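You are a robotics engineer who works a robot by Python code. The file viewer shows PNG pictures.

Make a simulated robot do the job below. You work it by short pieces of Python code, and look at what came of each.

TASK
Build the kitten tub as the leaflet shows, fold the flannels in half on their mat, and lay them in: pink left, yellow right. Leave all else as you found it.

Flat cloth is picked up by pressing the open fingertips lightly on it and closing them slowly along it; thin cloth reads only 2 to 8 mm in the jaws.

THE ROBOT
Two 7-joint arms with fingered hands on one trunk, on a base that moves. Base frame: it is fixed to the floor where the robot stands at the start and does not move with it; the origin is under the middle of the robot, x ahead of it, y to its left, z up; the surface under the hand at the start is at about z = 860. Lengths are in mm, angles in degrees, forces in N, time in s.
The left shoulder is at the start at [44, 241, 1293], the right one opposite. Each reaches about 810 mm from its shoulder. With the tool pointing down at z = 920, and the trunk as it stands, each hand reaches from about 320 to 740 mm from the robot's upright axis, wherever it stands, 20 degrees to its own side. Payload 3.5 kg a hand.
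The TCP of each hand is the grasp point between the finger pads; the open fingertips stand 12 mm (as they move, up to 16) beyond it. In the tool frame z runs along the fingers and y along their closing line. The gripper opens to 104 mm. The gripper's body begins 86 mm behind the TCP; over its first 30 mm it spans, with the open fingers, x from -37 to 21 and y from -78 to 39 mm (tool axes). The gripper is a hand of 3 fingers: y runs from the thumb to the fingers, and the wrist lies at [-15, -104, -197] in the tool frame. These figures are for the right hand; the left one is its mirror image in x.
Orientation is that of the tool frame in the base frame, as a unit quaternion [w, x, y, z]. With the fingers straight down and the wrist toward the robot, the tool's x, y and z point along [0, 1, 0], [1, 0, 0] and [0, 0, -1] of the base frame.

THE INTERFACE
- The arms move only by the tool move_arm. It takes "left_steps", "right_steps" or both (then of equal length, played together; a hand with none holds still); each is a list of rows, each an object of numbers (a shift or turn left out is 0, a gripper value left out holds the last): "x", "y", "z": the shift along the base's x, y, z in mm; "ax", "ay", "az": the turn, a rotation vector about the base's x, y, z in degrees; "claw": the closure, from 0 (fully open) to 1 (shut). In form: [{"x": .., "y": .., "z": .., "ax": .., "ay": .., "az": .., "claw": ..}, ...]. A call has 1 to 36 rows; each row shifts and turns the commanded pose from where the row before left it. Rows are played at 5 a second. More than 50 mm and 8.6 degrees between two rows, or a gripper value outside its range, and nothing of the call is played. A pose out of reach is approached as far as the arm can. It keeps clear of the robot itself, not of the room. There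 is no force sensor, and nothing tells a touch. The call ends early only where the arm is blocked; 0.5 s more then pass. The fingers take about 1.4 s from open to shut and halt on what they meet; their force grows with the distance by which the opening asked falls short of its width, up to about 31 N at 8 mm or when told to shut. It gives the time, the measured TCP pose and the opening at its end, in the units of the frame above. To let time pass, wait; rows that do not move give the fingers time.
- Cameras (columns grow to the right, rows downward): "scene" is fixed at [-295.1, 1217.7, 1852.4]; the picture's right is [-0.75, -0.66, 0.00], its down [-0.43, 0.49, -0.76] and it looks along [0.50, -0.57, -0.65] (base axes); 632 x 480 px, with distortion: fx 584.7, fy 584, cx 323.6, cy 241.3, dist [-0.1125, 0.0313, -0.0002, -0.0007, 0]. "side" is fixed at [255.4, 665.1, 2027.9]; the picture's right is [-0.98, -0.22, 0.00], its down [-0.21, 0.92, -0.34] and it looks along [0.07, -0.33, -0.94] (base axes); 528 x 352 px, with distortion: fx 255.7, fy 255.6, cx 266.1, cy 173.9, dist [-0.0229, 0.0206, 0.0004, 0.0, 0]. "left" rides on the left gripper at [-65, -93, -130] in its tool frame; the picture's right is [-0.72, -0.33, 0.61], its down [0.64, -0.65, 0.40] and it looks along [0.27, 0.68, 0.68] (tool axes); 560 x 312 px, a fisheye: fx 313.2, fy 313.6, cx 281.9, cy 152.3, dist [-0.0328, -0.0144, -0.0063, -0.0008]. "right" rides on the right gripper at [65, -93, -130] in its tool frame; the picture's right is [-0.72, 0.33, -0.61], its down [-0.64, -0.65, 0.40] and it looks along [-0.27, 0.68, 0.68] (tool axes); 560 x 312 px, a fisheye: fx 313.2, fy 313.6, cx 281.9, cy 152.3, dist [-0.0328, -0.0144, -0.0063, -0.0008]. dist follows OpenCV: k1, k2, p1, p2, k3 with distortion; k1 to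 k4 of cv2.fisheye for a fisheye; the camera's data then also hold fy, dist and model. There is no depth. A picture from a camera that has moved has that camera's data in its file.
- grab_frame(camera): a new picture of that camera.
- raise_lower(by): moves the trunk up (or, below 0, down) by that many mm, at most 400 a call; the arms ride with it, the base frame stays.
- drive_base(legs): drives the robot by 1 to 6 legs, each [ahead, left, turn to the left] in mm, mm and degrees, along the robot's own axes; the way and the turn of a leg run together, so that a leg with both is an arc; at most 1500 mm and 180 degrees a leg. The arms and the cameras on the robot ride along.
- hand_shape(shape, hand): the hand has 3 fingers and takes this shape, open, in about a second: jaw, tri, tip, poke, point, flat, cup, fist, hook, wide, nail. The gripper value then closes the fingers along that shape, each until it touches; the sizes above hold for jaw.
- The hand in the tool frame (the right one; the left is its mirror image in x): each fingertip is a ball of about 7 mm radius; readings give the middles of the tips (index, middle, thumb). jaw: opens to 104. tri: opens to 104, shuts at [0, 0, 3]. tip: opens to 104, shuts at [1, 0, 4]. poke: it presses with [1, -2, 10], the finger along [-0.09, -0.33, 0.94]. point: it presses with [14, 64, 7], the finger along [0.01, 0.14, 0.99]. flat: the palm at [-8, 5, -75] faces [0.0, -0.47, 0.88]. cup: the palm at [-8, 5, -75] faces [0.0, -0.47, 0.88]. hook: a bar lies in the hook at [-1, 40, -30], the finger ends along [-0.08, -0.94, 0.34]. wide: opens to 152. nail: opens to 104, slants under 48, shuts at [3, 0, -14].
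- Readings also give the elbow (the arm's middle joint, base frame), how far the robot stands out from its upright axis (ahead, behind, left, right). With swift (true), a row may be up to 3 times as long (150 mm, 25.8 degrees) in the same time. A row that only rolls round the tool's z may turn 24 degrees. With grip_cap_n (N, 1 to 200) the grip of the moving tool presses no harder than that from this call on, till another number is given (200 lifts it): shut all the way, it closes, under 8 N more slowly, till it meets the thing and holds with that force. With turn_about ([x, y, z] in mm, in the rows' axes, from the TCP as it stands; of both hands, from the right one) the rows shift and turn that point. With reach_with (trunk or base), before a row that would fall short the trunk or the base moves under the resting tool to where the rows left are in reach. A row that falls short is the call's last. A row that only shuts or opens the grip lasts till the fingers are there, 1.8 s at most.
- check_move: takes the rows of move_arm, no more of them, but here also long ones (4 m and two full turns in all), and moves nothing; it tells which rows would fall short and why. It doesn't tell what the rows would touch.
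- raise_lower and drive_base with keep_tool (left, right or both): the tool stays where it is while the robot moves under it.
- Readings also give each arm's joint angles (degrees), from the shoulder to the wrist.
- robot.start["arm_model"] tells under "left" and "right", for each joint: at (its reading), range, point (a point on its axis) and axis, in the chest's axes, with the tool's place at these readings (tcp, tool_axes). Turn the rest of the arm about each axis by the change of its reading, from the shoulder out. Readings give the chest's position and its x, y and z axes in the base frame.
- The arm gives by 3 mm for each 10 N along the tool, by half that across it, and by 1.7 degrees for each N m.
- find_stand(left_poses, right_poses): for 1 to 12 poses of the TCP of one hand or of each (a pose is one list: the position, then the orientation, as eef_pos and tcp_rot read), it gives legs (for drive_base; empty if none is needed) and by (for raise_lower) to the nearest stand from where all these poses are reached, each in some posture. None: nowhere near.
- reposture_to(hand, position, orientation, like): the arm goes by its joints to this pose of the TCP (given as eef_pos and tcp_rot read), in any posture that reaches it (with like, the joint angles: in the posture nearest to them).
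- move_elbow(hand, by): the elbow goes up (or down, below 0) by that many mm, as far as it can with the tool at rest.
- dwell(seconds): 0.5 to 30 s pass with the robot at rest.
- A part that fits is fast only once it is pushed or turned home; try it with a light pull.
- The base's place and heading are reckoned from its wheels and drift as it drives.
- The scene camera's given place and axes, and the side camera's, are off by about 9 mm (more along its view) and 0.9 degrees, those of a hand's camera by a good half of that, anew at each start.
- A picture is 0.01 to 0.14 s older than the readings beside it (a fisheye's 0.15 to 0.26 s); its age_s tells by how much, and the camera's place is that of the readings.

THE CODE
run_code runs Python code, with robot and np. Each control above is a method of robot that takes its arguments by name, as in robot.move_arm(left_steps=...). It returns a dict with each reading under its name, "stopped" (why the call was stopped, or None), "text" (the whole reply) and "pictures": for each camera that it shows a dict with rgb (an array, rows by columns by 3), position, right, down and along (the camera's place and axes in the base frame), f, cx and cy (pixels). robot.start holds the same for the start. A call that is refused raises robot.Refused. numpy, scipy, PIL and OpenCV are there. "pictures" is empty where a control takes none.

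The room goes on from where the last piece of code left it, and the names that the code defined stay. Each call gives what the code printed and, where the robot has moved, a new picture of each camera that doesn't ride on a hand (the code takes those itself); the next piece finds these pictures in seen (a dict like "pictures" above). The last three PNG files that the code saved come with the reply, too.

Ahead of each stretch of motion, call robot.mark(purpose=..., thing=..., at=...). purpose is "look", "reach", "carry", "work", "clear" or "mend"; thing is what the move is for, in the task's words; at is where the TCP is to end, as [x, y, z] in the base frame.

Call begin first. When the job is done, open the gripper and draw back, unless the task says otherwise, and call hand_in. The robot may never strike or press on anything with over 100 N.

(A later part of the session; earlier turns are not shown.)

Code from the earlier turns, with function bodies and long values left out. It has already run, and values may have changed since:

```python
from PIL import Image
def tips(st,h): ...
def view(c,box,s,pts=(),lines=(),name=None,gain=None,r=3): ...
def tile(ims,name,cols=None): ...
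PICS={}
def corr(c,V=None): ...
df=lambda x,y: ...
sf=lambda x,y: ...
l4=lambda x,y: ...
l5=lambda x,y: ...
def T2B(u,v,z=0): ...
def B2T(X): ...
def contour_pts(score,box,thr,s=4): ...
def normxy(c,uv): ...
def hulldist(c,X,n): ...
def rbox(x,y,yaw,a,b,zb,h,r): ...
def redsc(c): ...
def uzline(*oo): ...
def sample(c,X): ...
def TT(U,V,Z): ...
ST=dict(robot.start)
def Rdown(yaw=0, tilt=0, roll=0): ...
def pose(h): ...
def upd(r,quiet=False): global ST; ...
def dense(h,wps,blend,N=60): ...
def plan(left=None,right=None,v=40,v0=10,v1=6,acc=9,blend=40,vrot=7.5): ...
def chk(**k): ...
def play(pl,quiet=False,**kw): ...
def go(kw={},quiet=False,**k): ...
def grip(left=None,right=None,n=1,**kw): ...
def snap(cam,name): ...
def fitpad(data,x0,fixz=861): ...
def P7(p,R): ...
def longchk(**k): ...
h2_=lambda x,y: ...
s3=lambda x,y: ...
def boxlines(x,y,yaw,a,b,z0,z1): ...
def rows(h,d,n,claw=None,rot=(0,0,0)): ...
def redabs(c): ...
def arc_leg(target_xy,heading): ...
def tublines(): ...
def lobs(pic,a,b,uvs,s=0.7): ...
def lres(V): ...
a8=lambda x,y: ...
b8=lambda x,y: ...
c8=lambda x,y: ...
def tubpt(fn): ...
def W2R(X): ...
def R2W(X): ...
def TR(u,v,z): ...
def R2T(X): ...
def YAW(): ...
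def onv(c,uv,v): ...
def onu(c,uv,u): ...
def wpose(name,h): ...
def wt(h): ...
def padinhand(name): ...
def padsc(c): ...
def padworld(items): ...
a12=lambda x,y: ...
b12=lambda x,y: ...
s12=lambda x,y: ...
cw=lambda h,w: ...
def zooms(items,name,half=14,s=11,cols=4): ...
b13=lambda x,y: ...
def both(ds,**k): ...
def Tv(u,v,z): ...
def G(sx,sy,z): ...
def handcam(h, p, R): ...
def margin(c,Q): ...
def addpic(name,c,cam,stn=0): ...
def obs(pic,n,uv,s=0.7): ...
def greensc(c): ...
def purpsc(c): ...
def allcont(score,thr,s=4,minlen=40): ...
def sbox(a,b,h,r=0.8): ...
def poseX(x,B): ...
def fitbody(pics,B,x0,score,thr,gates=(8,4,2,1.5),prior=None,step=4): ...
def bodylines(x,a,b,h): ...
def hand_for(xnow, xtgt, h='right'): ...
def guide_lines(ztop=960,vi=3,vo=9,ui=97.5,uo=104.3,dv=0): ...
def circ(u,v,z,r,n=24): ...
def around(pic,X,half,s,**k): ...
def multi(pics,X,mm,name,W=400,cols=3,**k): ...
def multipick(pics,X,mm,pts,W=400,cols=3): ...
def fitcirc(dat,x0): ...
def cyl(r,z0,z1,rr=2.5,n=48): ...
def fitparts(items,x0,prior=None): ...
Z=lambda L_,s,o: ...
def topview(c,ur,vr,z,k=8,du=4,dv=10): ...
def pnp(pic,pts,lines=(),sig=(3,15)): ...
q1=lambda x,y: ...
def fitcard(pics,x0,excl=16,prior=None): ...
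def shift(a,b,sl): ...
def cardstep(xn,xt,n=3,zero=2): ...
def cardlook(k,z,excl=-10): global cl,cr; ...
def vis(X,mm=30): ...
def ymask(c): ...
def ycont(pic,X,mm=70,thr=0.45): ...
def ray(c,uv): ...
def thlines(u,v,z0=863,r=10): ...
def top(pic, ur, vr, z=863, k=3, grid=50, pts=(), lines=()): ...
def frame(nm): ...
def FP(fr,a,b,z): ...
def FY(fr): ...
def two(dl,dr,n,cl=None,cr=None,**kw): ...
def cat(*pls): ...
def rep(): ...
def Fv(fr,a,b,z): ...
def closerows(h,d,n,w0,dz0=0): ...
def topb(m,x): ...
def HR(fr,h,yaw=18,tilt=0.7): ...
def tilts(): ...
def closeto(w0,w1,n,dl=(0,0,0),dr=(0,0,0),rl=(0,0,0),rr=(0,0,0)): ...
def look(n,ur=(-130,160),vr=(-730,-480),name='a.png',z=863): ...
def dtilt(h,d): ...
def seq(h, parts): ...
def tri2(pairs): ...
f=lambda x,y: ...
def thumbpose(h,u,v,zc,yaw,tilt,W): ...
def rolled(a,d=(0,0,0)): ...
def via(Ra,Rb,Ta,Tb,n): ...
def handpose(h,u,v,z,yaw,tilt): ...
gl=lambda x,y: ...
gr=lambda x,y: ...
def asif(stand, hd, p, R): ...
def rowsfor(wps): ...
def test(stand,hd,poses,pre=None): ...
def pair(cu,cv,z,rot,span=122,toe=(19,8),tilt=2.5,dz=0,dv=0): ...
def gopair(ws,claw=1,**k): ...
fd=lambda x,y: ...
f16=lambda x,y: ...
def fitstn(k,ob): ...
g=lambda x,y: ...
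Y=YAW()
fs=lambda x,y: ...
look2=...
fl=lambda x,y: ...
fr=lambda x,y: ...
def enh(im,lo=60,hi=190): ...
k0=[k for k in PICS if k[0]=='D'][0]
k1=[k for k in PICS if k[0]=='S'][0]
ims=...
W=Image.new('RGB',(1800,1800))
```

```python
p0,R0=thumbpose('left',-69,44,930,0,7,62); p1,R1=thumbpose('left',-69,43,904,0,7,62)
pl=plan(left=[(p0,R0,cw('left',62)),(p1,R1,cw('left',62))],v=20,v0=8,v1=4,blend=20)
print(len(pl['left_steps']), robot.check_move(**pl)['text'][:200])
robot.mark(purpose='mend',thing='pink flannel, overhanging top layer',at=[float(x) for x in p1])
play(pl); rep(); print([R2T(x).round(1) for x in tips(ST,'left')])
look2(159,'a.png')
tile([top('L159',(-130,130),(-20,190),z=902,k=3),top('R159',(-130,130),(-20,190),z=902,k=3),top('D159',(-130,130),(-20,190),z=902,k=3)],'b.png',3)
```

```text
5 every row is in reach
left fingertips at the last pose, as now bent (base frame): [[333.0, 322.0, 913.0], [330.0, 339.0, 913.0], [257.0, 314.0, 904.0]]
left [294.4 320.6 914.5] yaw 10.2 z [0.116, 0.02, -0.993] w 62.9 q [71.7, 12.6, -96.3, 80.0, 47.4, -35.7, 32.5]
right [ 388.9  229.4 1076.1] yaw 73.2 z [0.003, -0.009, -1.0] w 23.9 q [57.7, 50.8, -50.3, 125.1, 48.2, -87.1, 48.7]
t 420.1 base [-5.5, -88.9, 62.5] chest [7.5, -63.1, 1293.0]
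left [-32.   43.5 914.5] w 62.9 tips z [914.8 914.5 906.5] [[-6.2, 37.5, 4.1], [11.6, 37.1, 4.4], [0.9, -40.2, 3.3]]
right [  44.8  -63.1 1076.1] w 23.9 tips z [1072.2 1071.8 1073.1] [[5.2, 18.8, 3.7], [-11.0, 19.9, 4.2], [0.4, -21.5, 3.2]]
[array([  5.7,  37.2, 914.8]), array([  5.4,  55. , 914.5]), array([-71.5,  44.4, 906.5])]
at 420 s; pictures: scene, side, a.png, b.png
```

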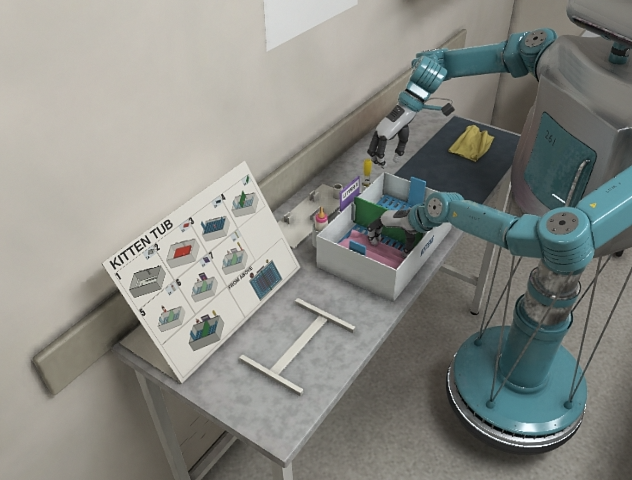

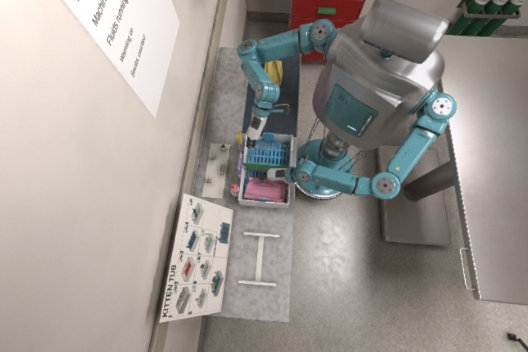

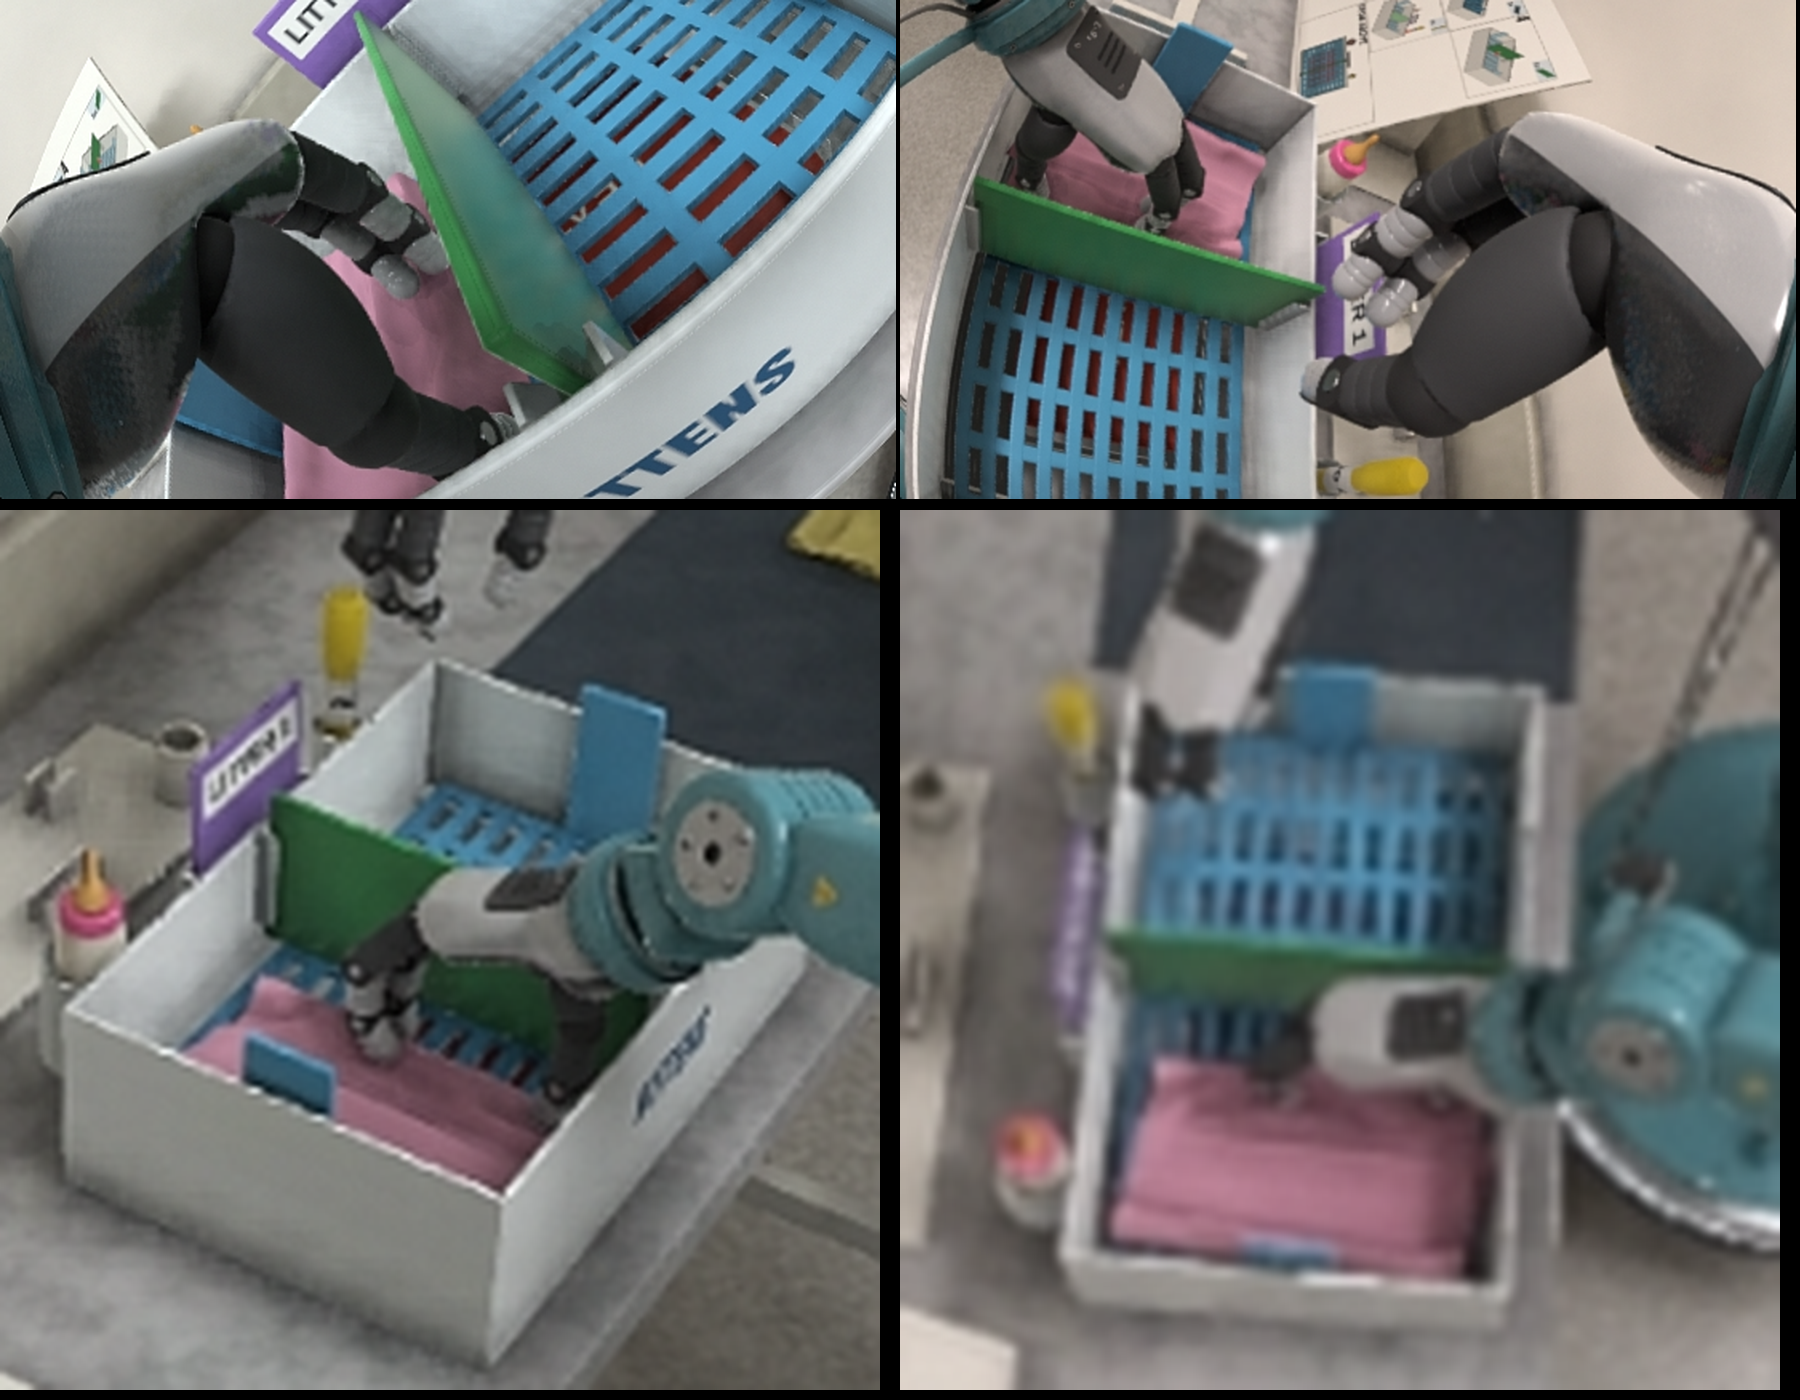

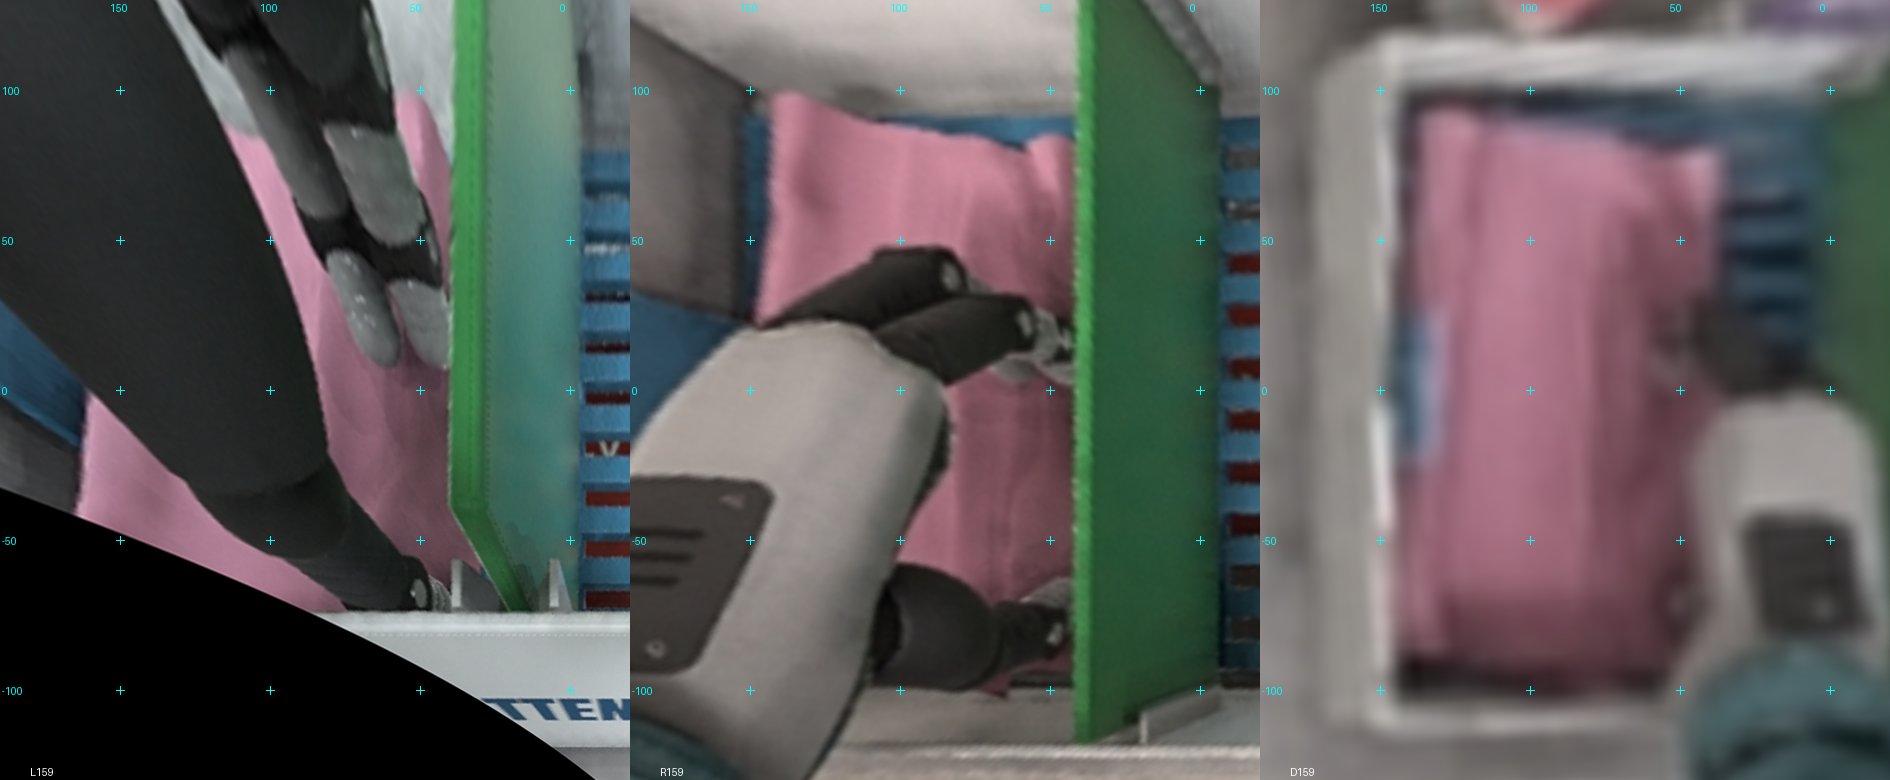

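```python
robot.mark(purpose='work',thing='pink flannel, even up the top layer',at=[float(x) for x in pose('left')[0]+Tv(0,25,0)])
play(dict(left_steps=seq('left',[(1,Tv(0,3,0),62,0),(4,Tv(0,20,0),62,0),(1,Tv(0,2,0),62,0)]))); rep(); print([R2T(x).round(1) for x in tips(ST,'left')])
look2(160,'a.png')
tile([top('L160',(-130,130),(-20,190),z=902,k=3),top('R160',(-130,130),(-20,190),z=902,k=3),top('D160',(-130,130),(-20,190),z=902,k=3)],'b.png',3)
```

```text
left [290.3 345.4 914.4] yaw 10.2 z [0.119, 0.021, -0.993] w 63.3 q [73.0, 13.2, -97.0, 76.5, 53.3, -32.8, 26.9]
right [ 389.1  229.4 1075.9] yaw 73.2 z [0.002, -0.01, -1.0] w 23.9 q [57.7, 50.8, -50.3, 125.1, 48.2, -87.1, 48.7]
t 421.9 base [-5.5, -88.9, 62.5] chest [7.6, -63.0, 1293.0]
left [-31.6  68.6 914.4] w 63.3 tips z [914.8 914.5 906.3] [[-6.2, 37.5, 4.1], [11.6, 37.1, 4.4], [-0.1, -39.2, 3.4]]
right [  45.   -63.1 1075.9] w 23.9 tips z [1072.  1071.6 1072.9] [[5.2, 18.8, 3.7], [-11.0, 19.9, 4.2], [0.4, -21.5, 3.2]]
[array([  6.1,  62.4, 914.8]), array([  5.7,  80.2, 914.5]), array([-70.1,  68.5, 906.3])]
at 422 s; pictures: scene, side, a.png, b.png
```

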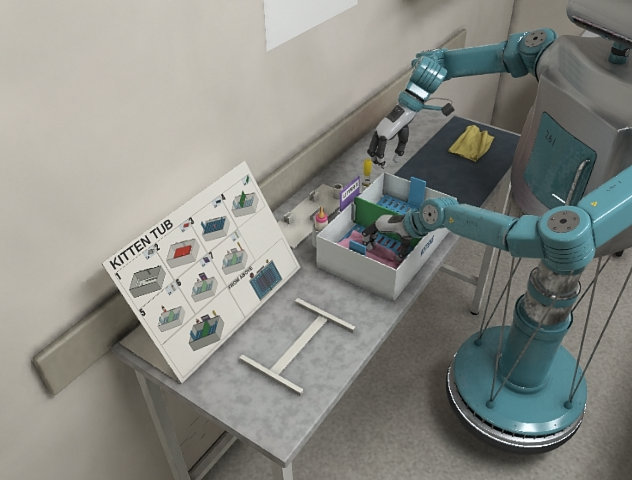

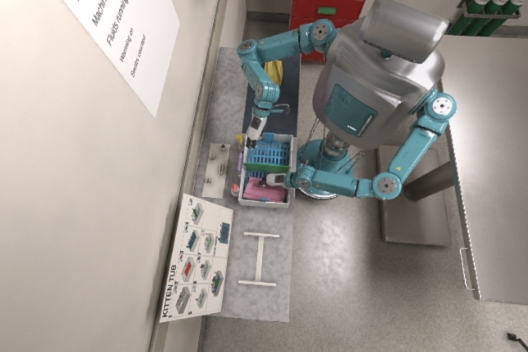

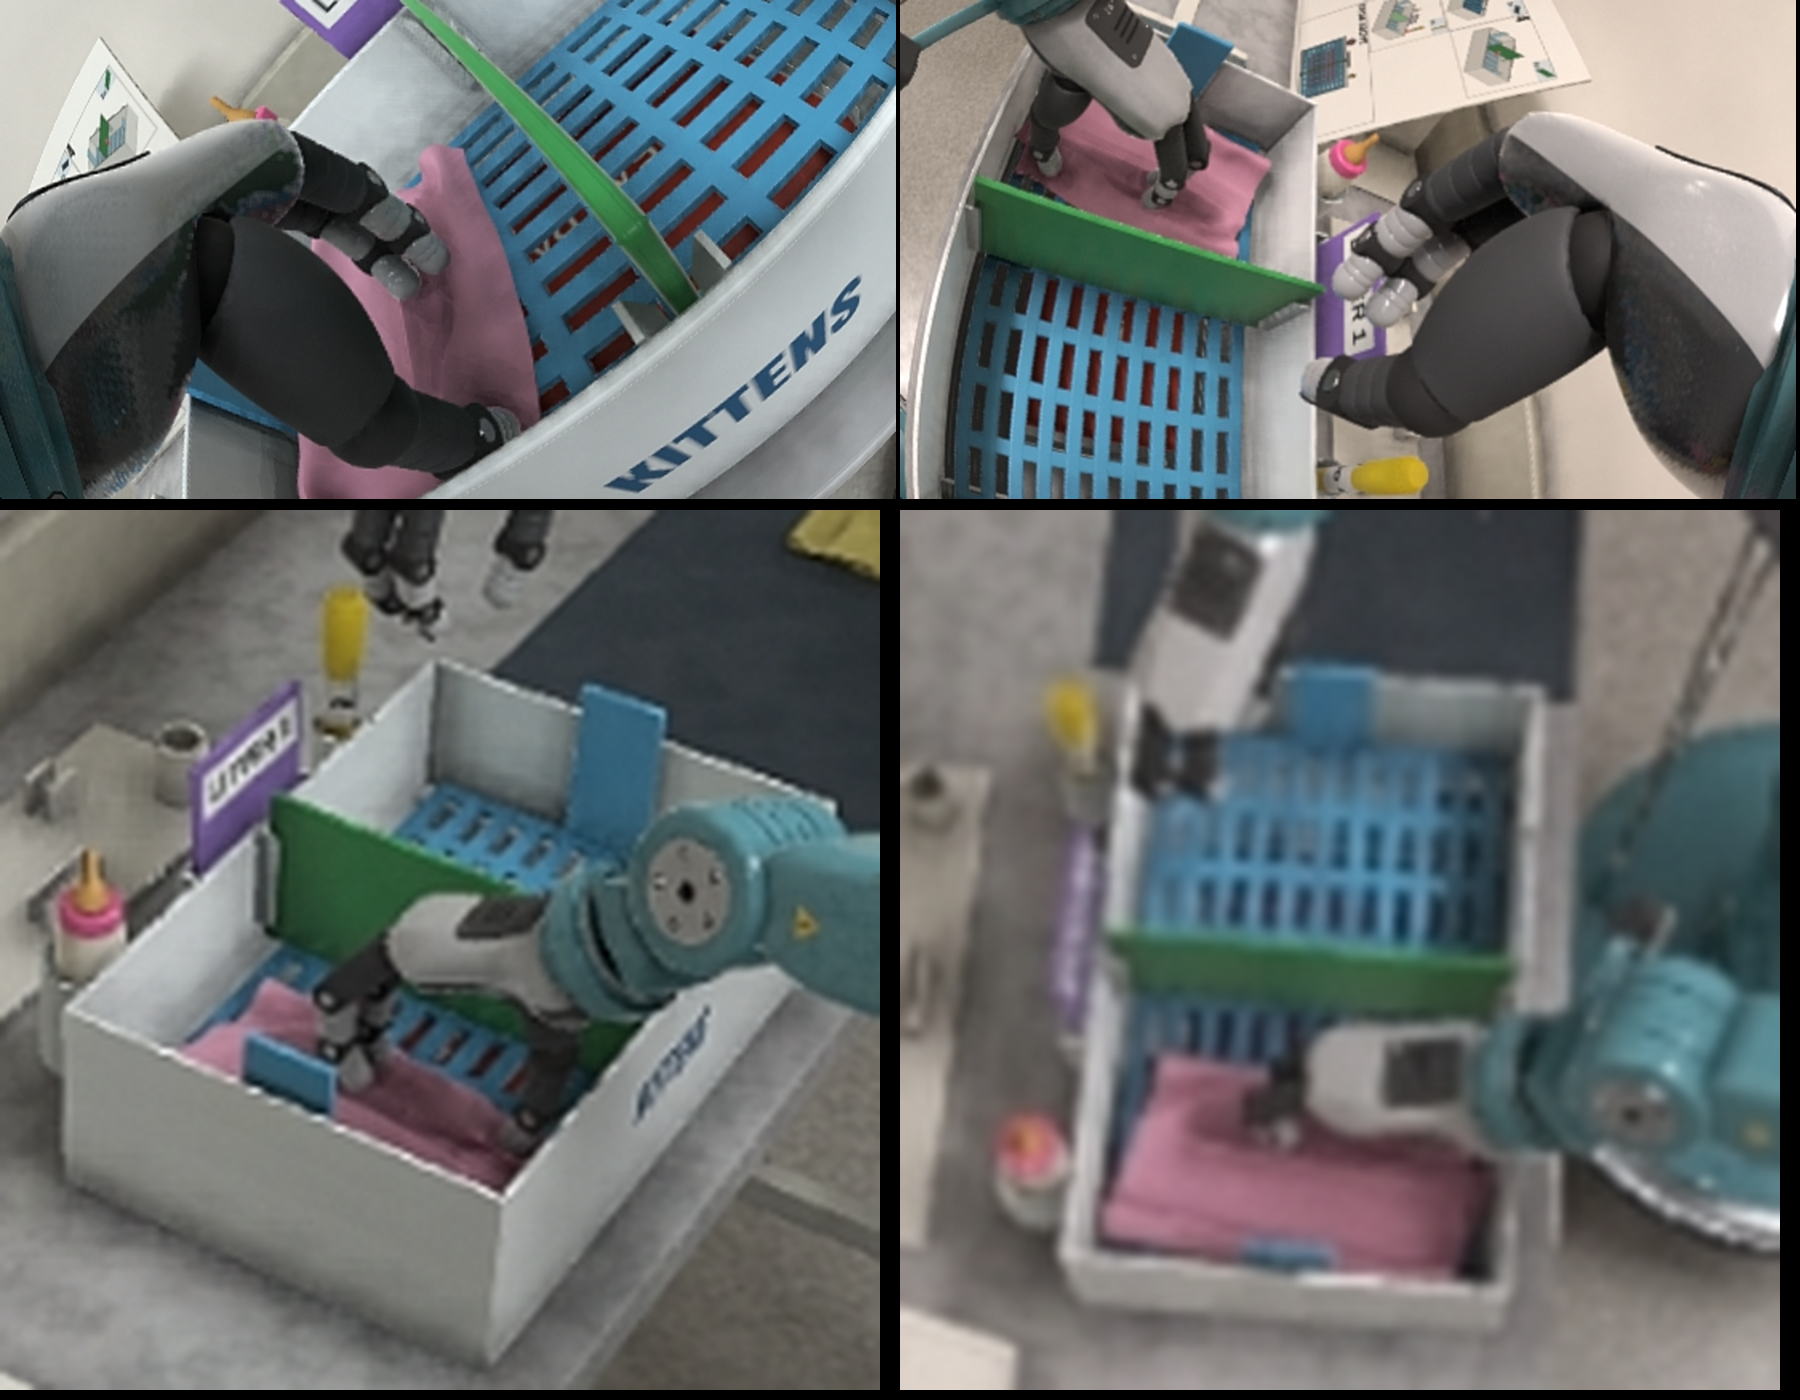

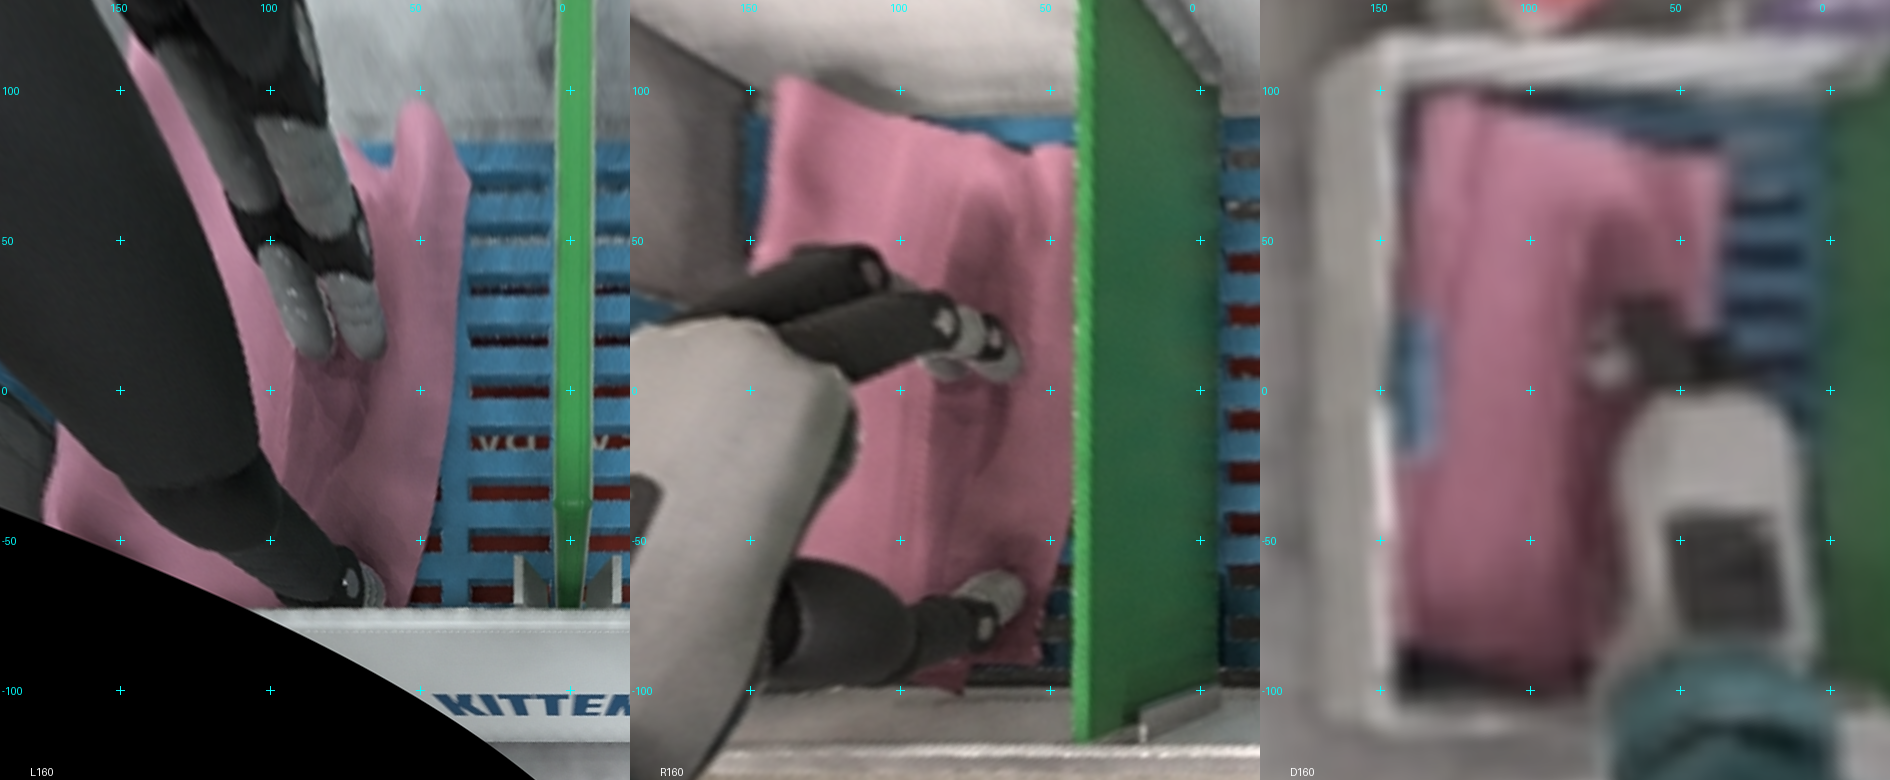

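```python
ims=[view(corr('L160'),(160,200,360,312),4.5),view(corr('R160'),(55,35,155,135),9),view(corr('D160'),(235,165,300,210),13),view(corr('S160'),(330,220,420,290),10)]
W=Image.new('RGB',(1800,1620))
for i,im in enumerate(ims): W.paste(im,(900*(i%2),900*(i//2)))
W.save('a.png')
```

```text
at 422 s; pictures: a.png
```

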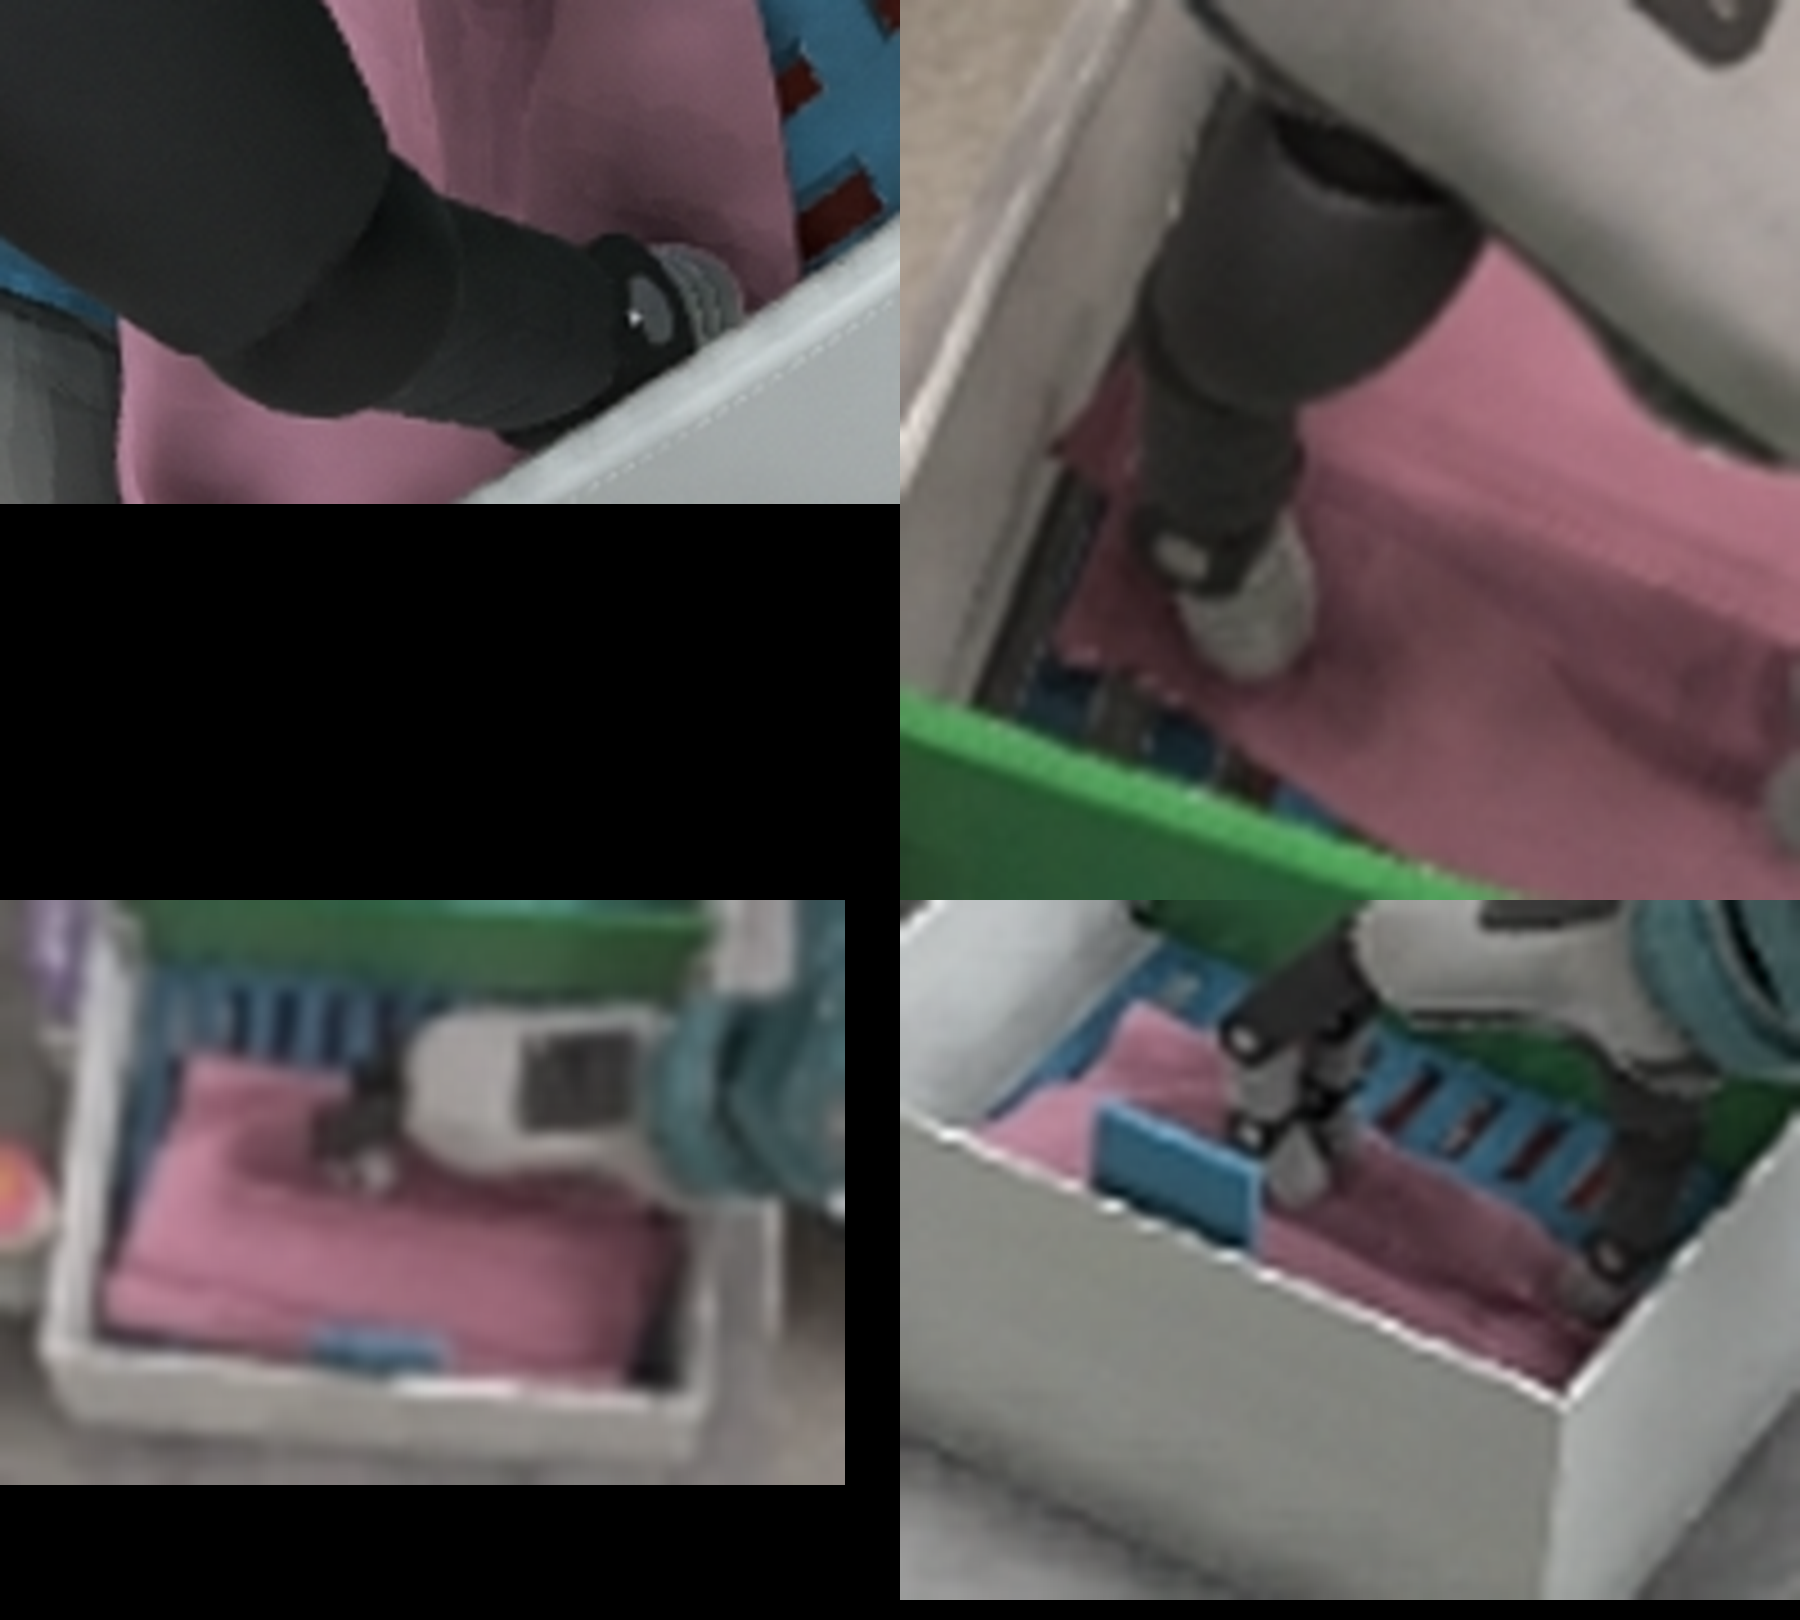

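```python
p,R=pose('left'); P=pair(-5.4,-27.8,1076,55.2,tilt=-1)
print(R2T(P['right'][0]),R2T(pose('right')[0]))
pl=plan(left=[(p+np.array([0,0,30]),R,cw('left',62)),(p+np.array([0,0,95])+Tv(-5,-8,0),Rdown(Y+6,4),cw('left',50)),(P['left'][0],P['left'][1],cw('left',28))],v=32,v0=5,v1=6,acc=7,blend=40)
print(len(pl['left_steps']), robot.check_move(**pl)['text'][:200])
robot.mark(purpose='clear',thing='pink flannel',at=[float(x) for x in P['left'][0]])
play(pl); rep()
look2(161,'a.png')
tile([top('L161',(-130,130),(-20,190),z=902,k=3),top('R161',(-130,130),(-20,190),z=902,k=3),top('D161',(-130,130),(-20,190),z=902,k=3)],'b.png',3)
```

```text
[  44.7  -62.6 1076. ] [  45.   -63.1 1075.9]
11 every row is in reach
left fingertips at the last pose, as now bent (base frame): [[308.0, 304.0, 1069.0], [296.0, 316.0, 1069.0], [251.0, 253.0, 1071.0]]
left [ 277.6  280.2 1073.5] yaw 46.2 z [-0.014, -0.014, -1.0] w 27.4 q [87.6, 5.6, -87.2, 98.2, 49.2, -84.3, 76.9]
right [ 389.2  229.6 1075.7] yaw 73.2 z [0.002, -0.01, -1.0] w 23.9 q [57.4, 50.8, -50.4, 125.0, 48.0, -86.9, 48.7]
t 424.6 base [-5.5, -88.9, 62.5] chest [7.9, -63.9, 1294.6]
left [ -55.7    6.7 1073.5] w 27.4 tips z [1069.6 1068.5 1071.2] [[-5.7, 20.0, 3.5], [10.3, 21.5, 4.6], [0.2, -20.2, 2.7]]
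right [  45.1  -62.9 1075.7] w 23.9 tips z [1071.8 1071.4 1072.7] [[5.2, 18.8, 3.7], [-11.0, 19.9, 4.2], [0.4, -21.5, 3.2]]
at 425 s; pictures: scene, side, a.png, b.png
```

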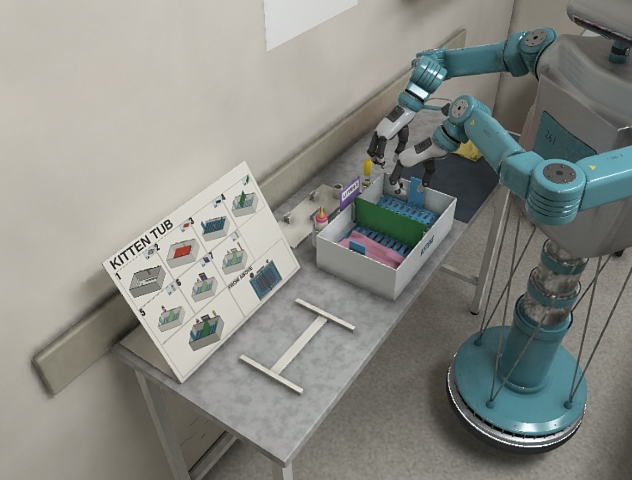

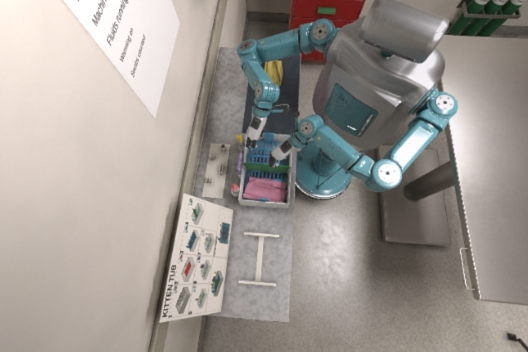

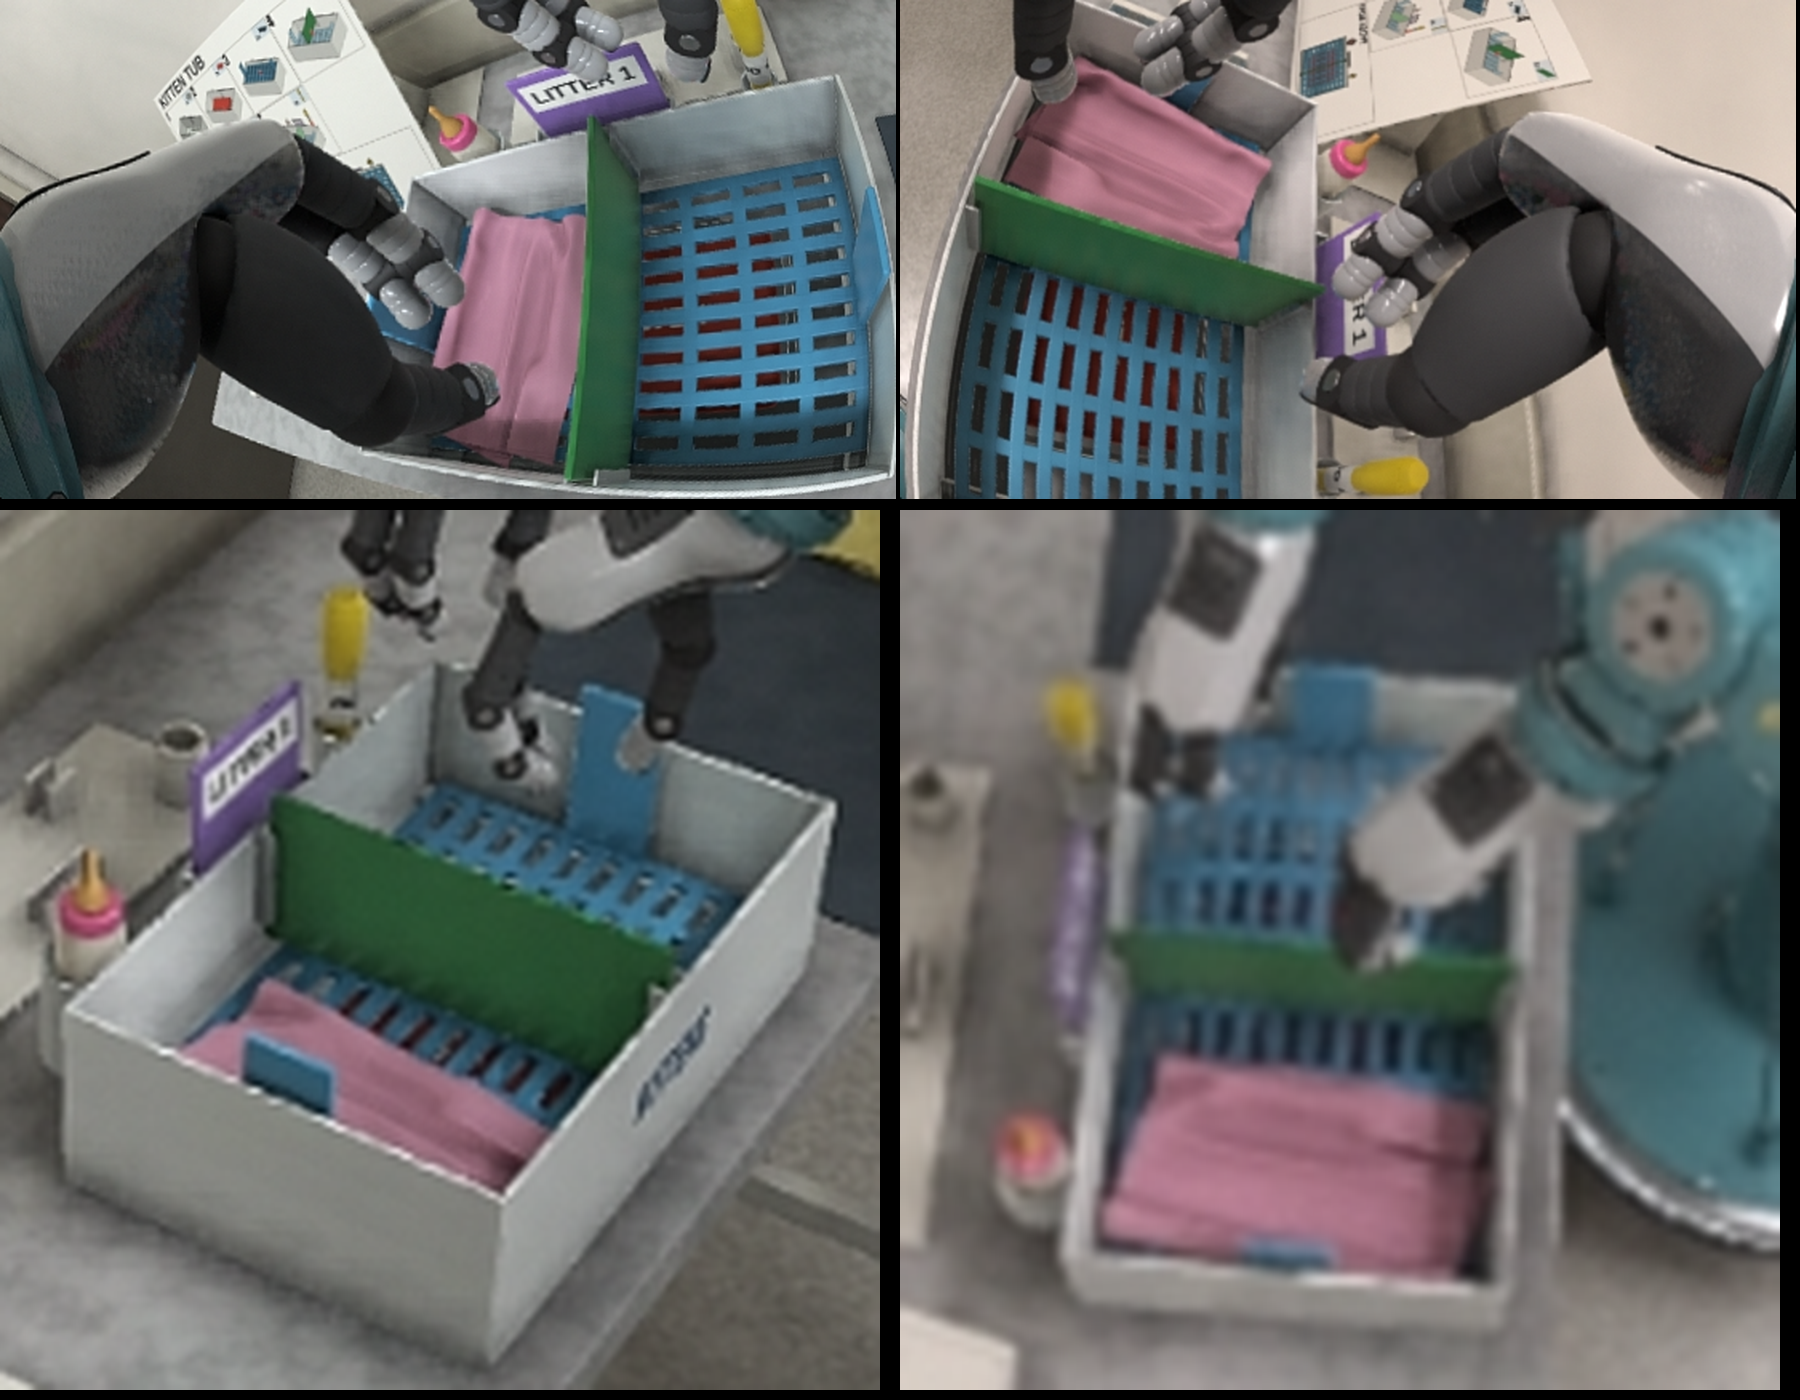

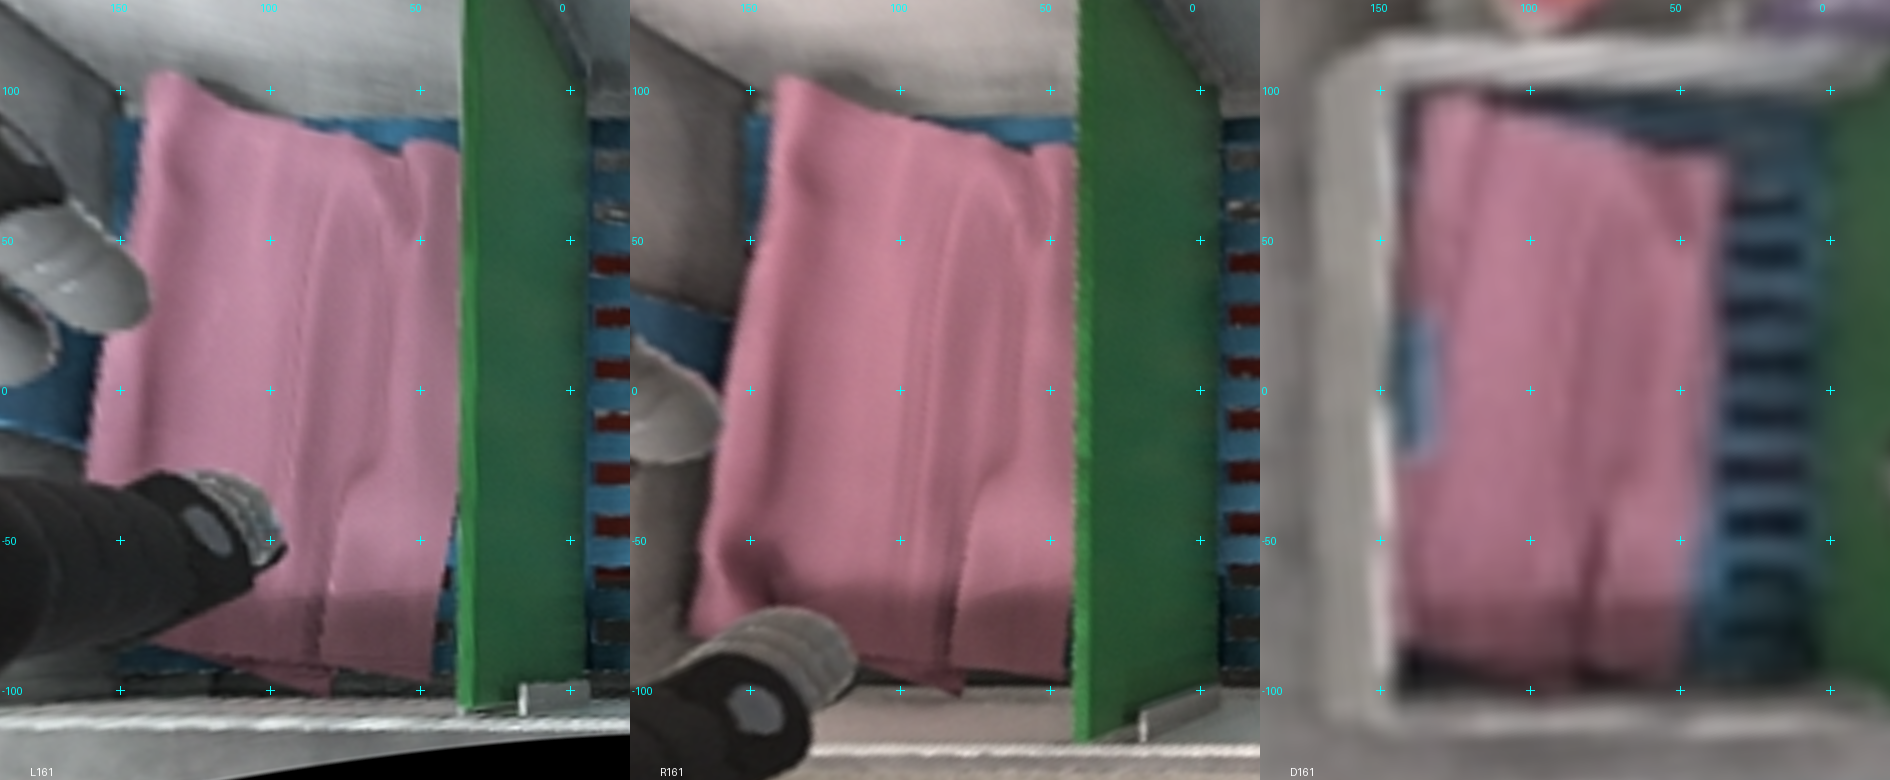

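```python
ims=[view(corr('L161'),(270,205,370,305),9),view(corr('R161'),(55,45,145,135),10),view(corr('L161'),(280,115,380,215),9),view(corr('S161'),(330,220,420,290),10)]
W=Image.new('RGB',(1800,1800))
for i,im in enumerate(ims): W.paste(im,(900*(i%2),900*(i//2)))
W.save('a.png')
```

```text
at 425 s; pictures: a.png
```

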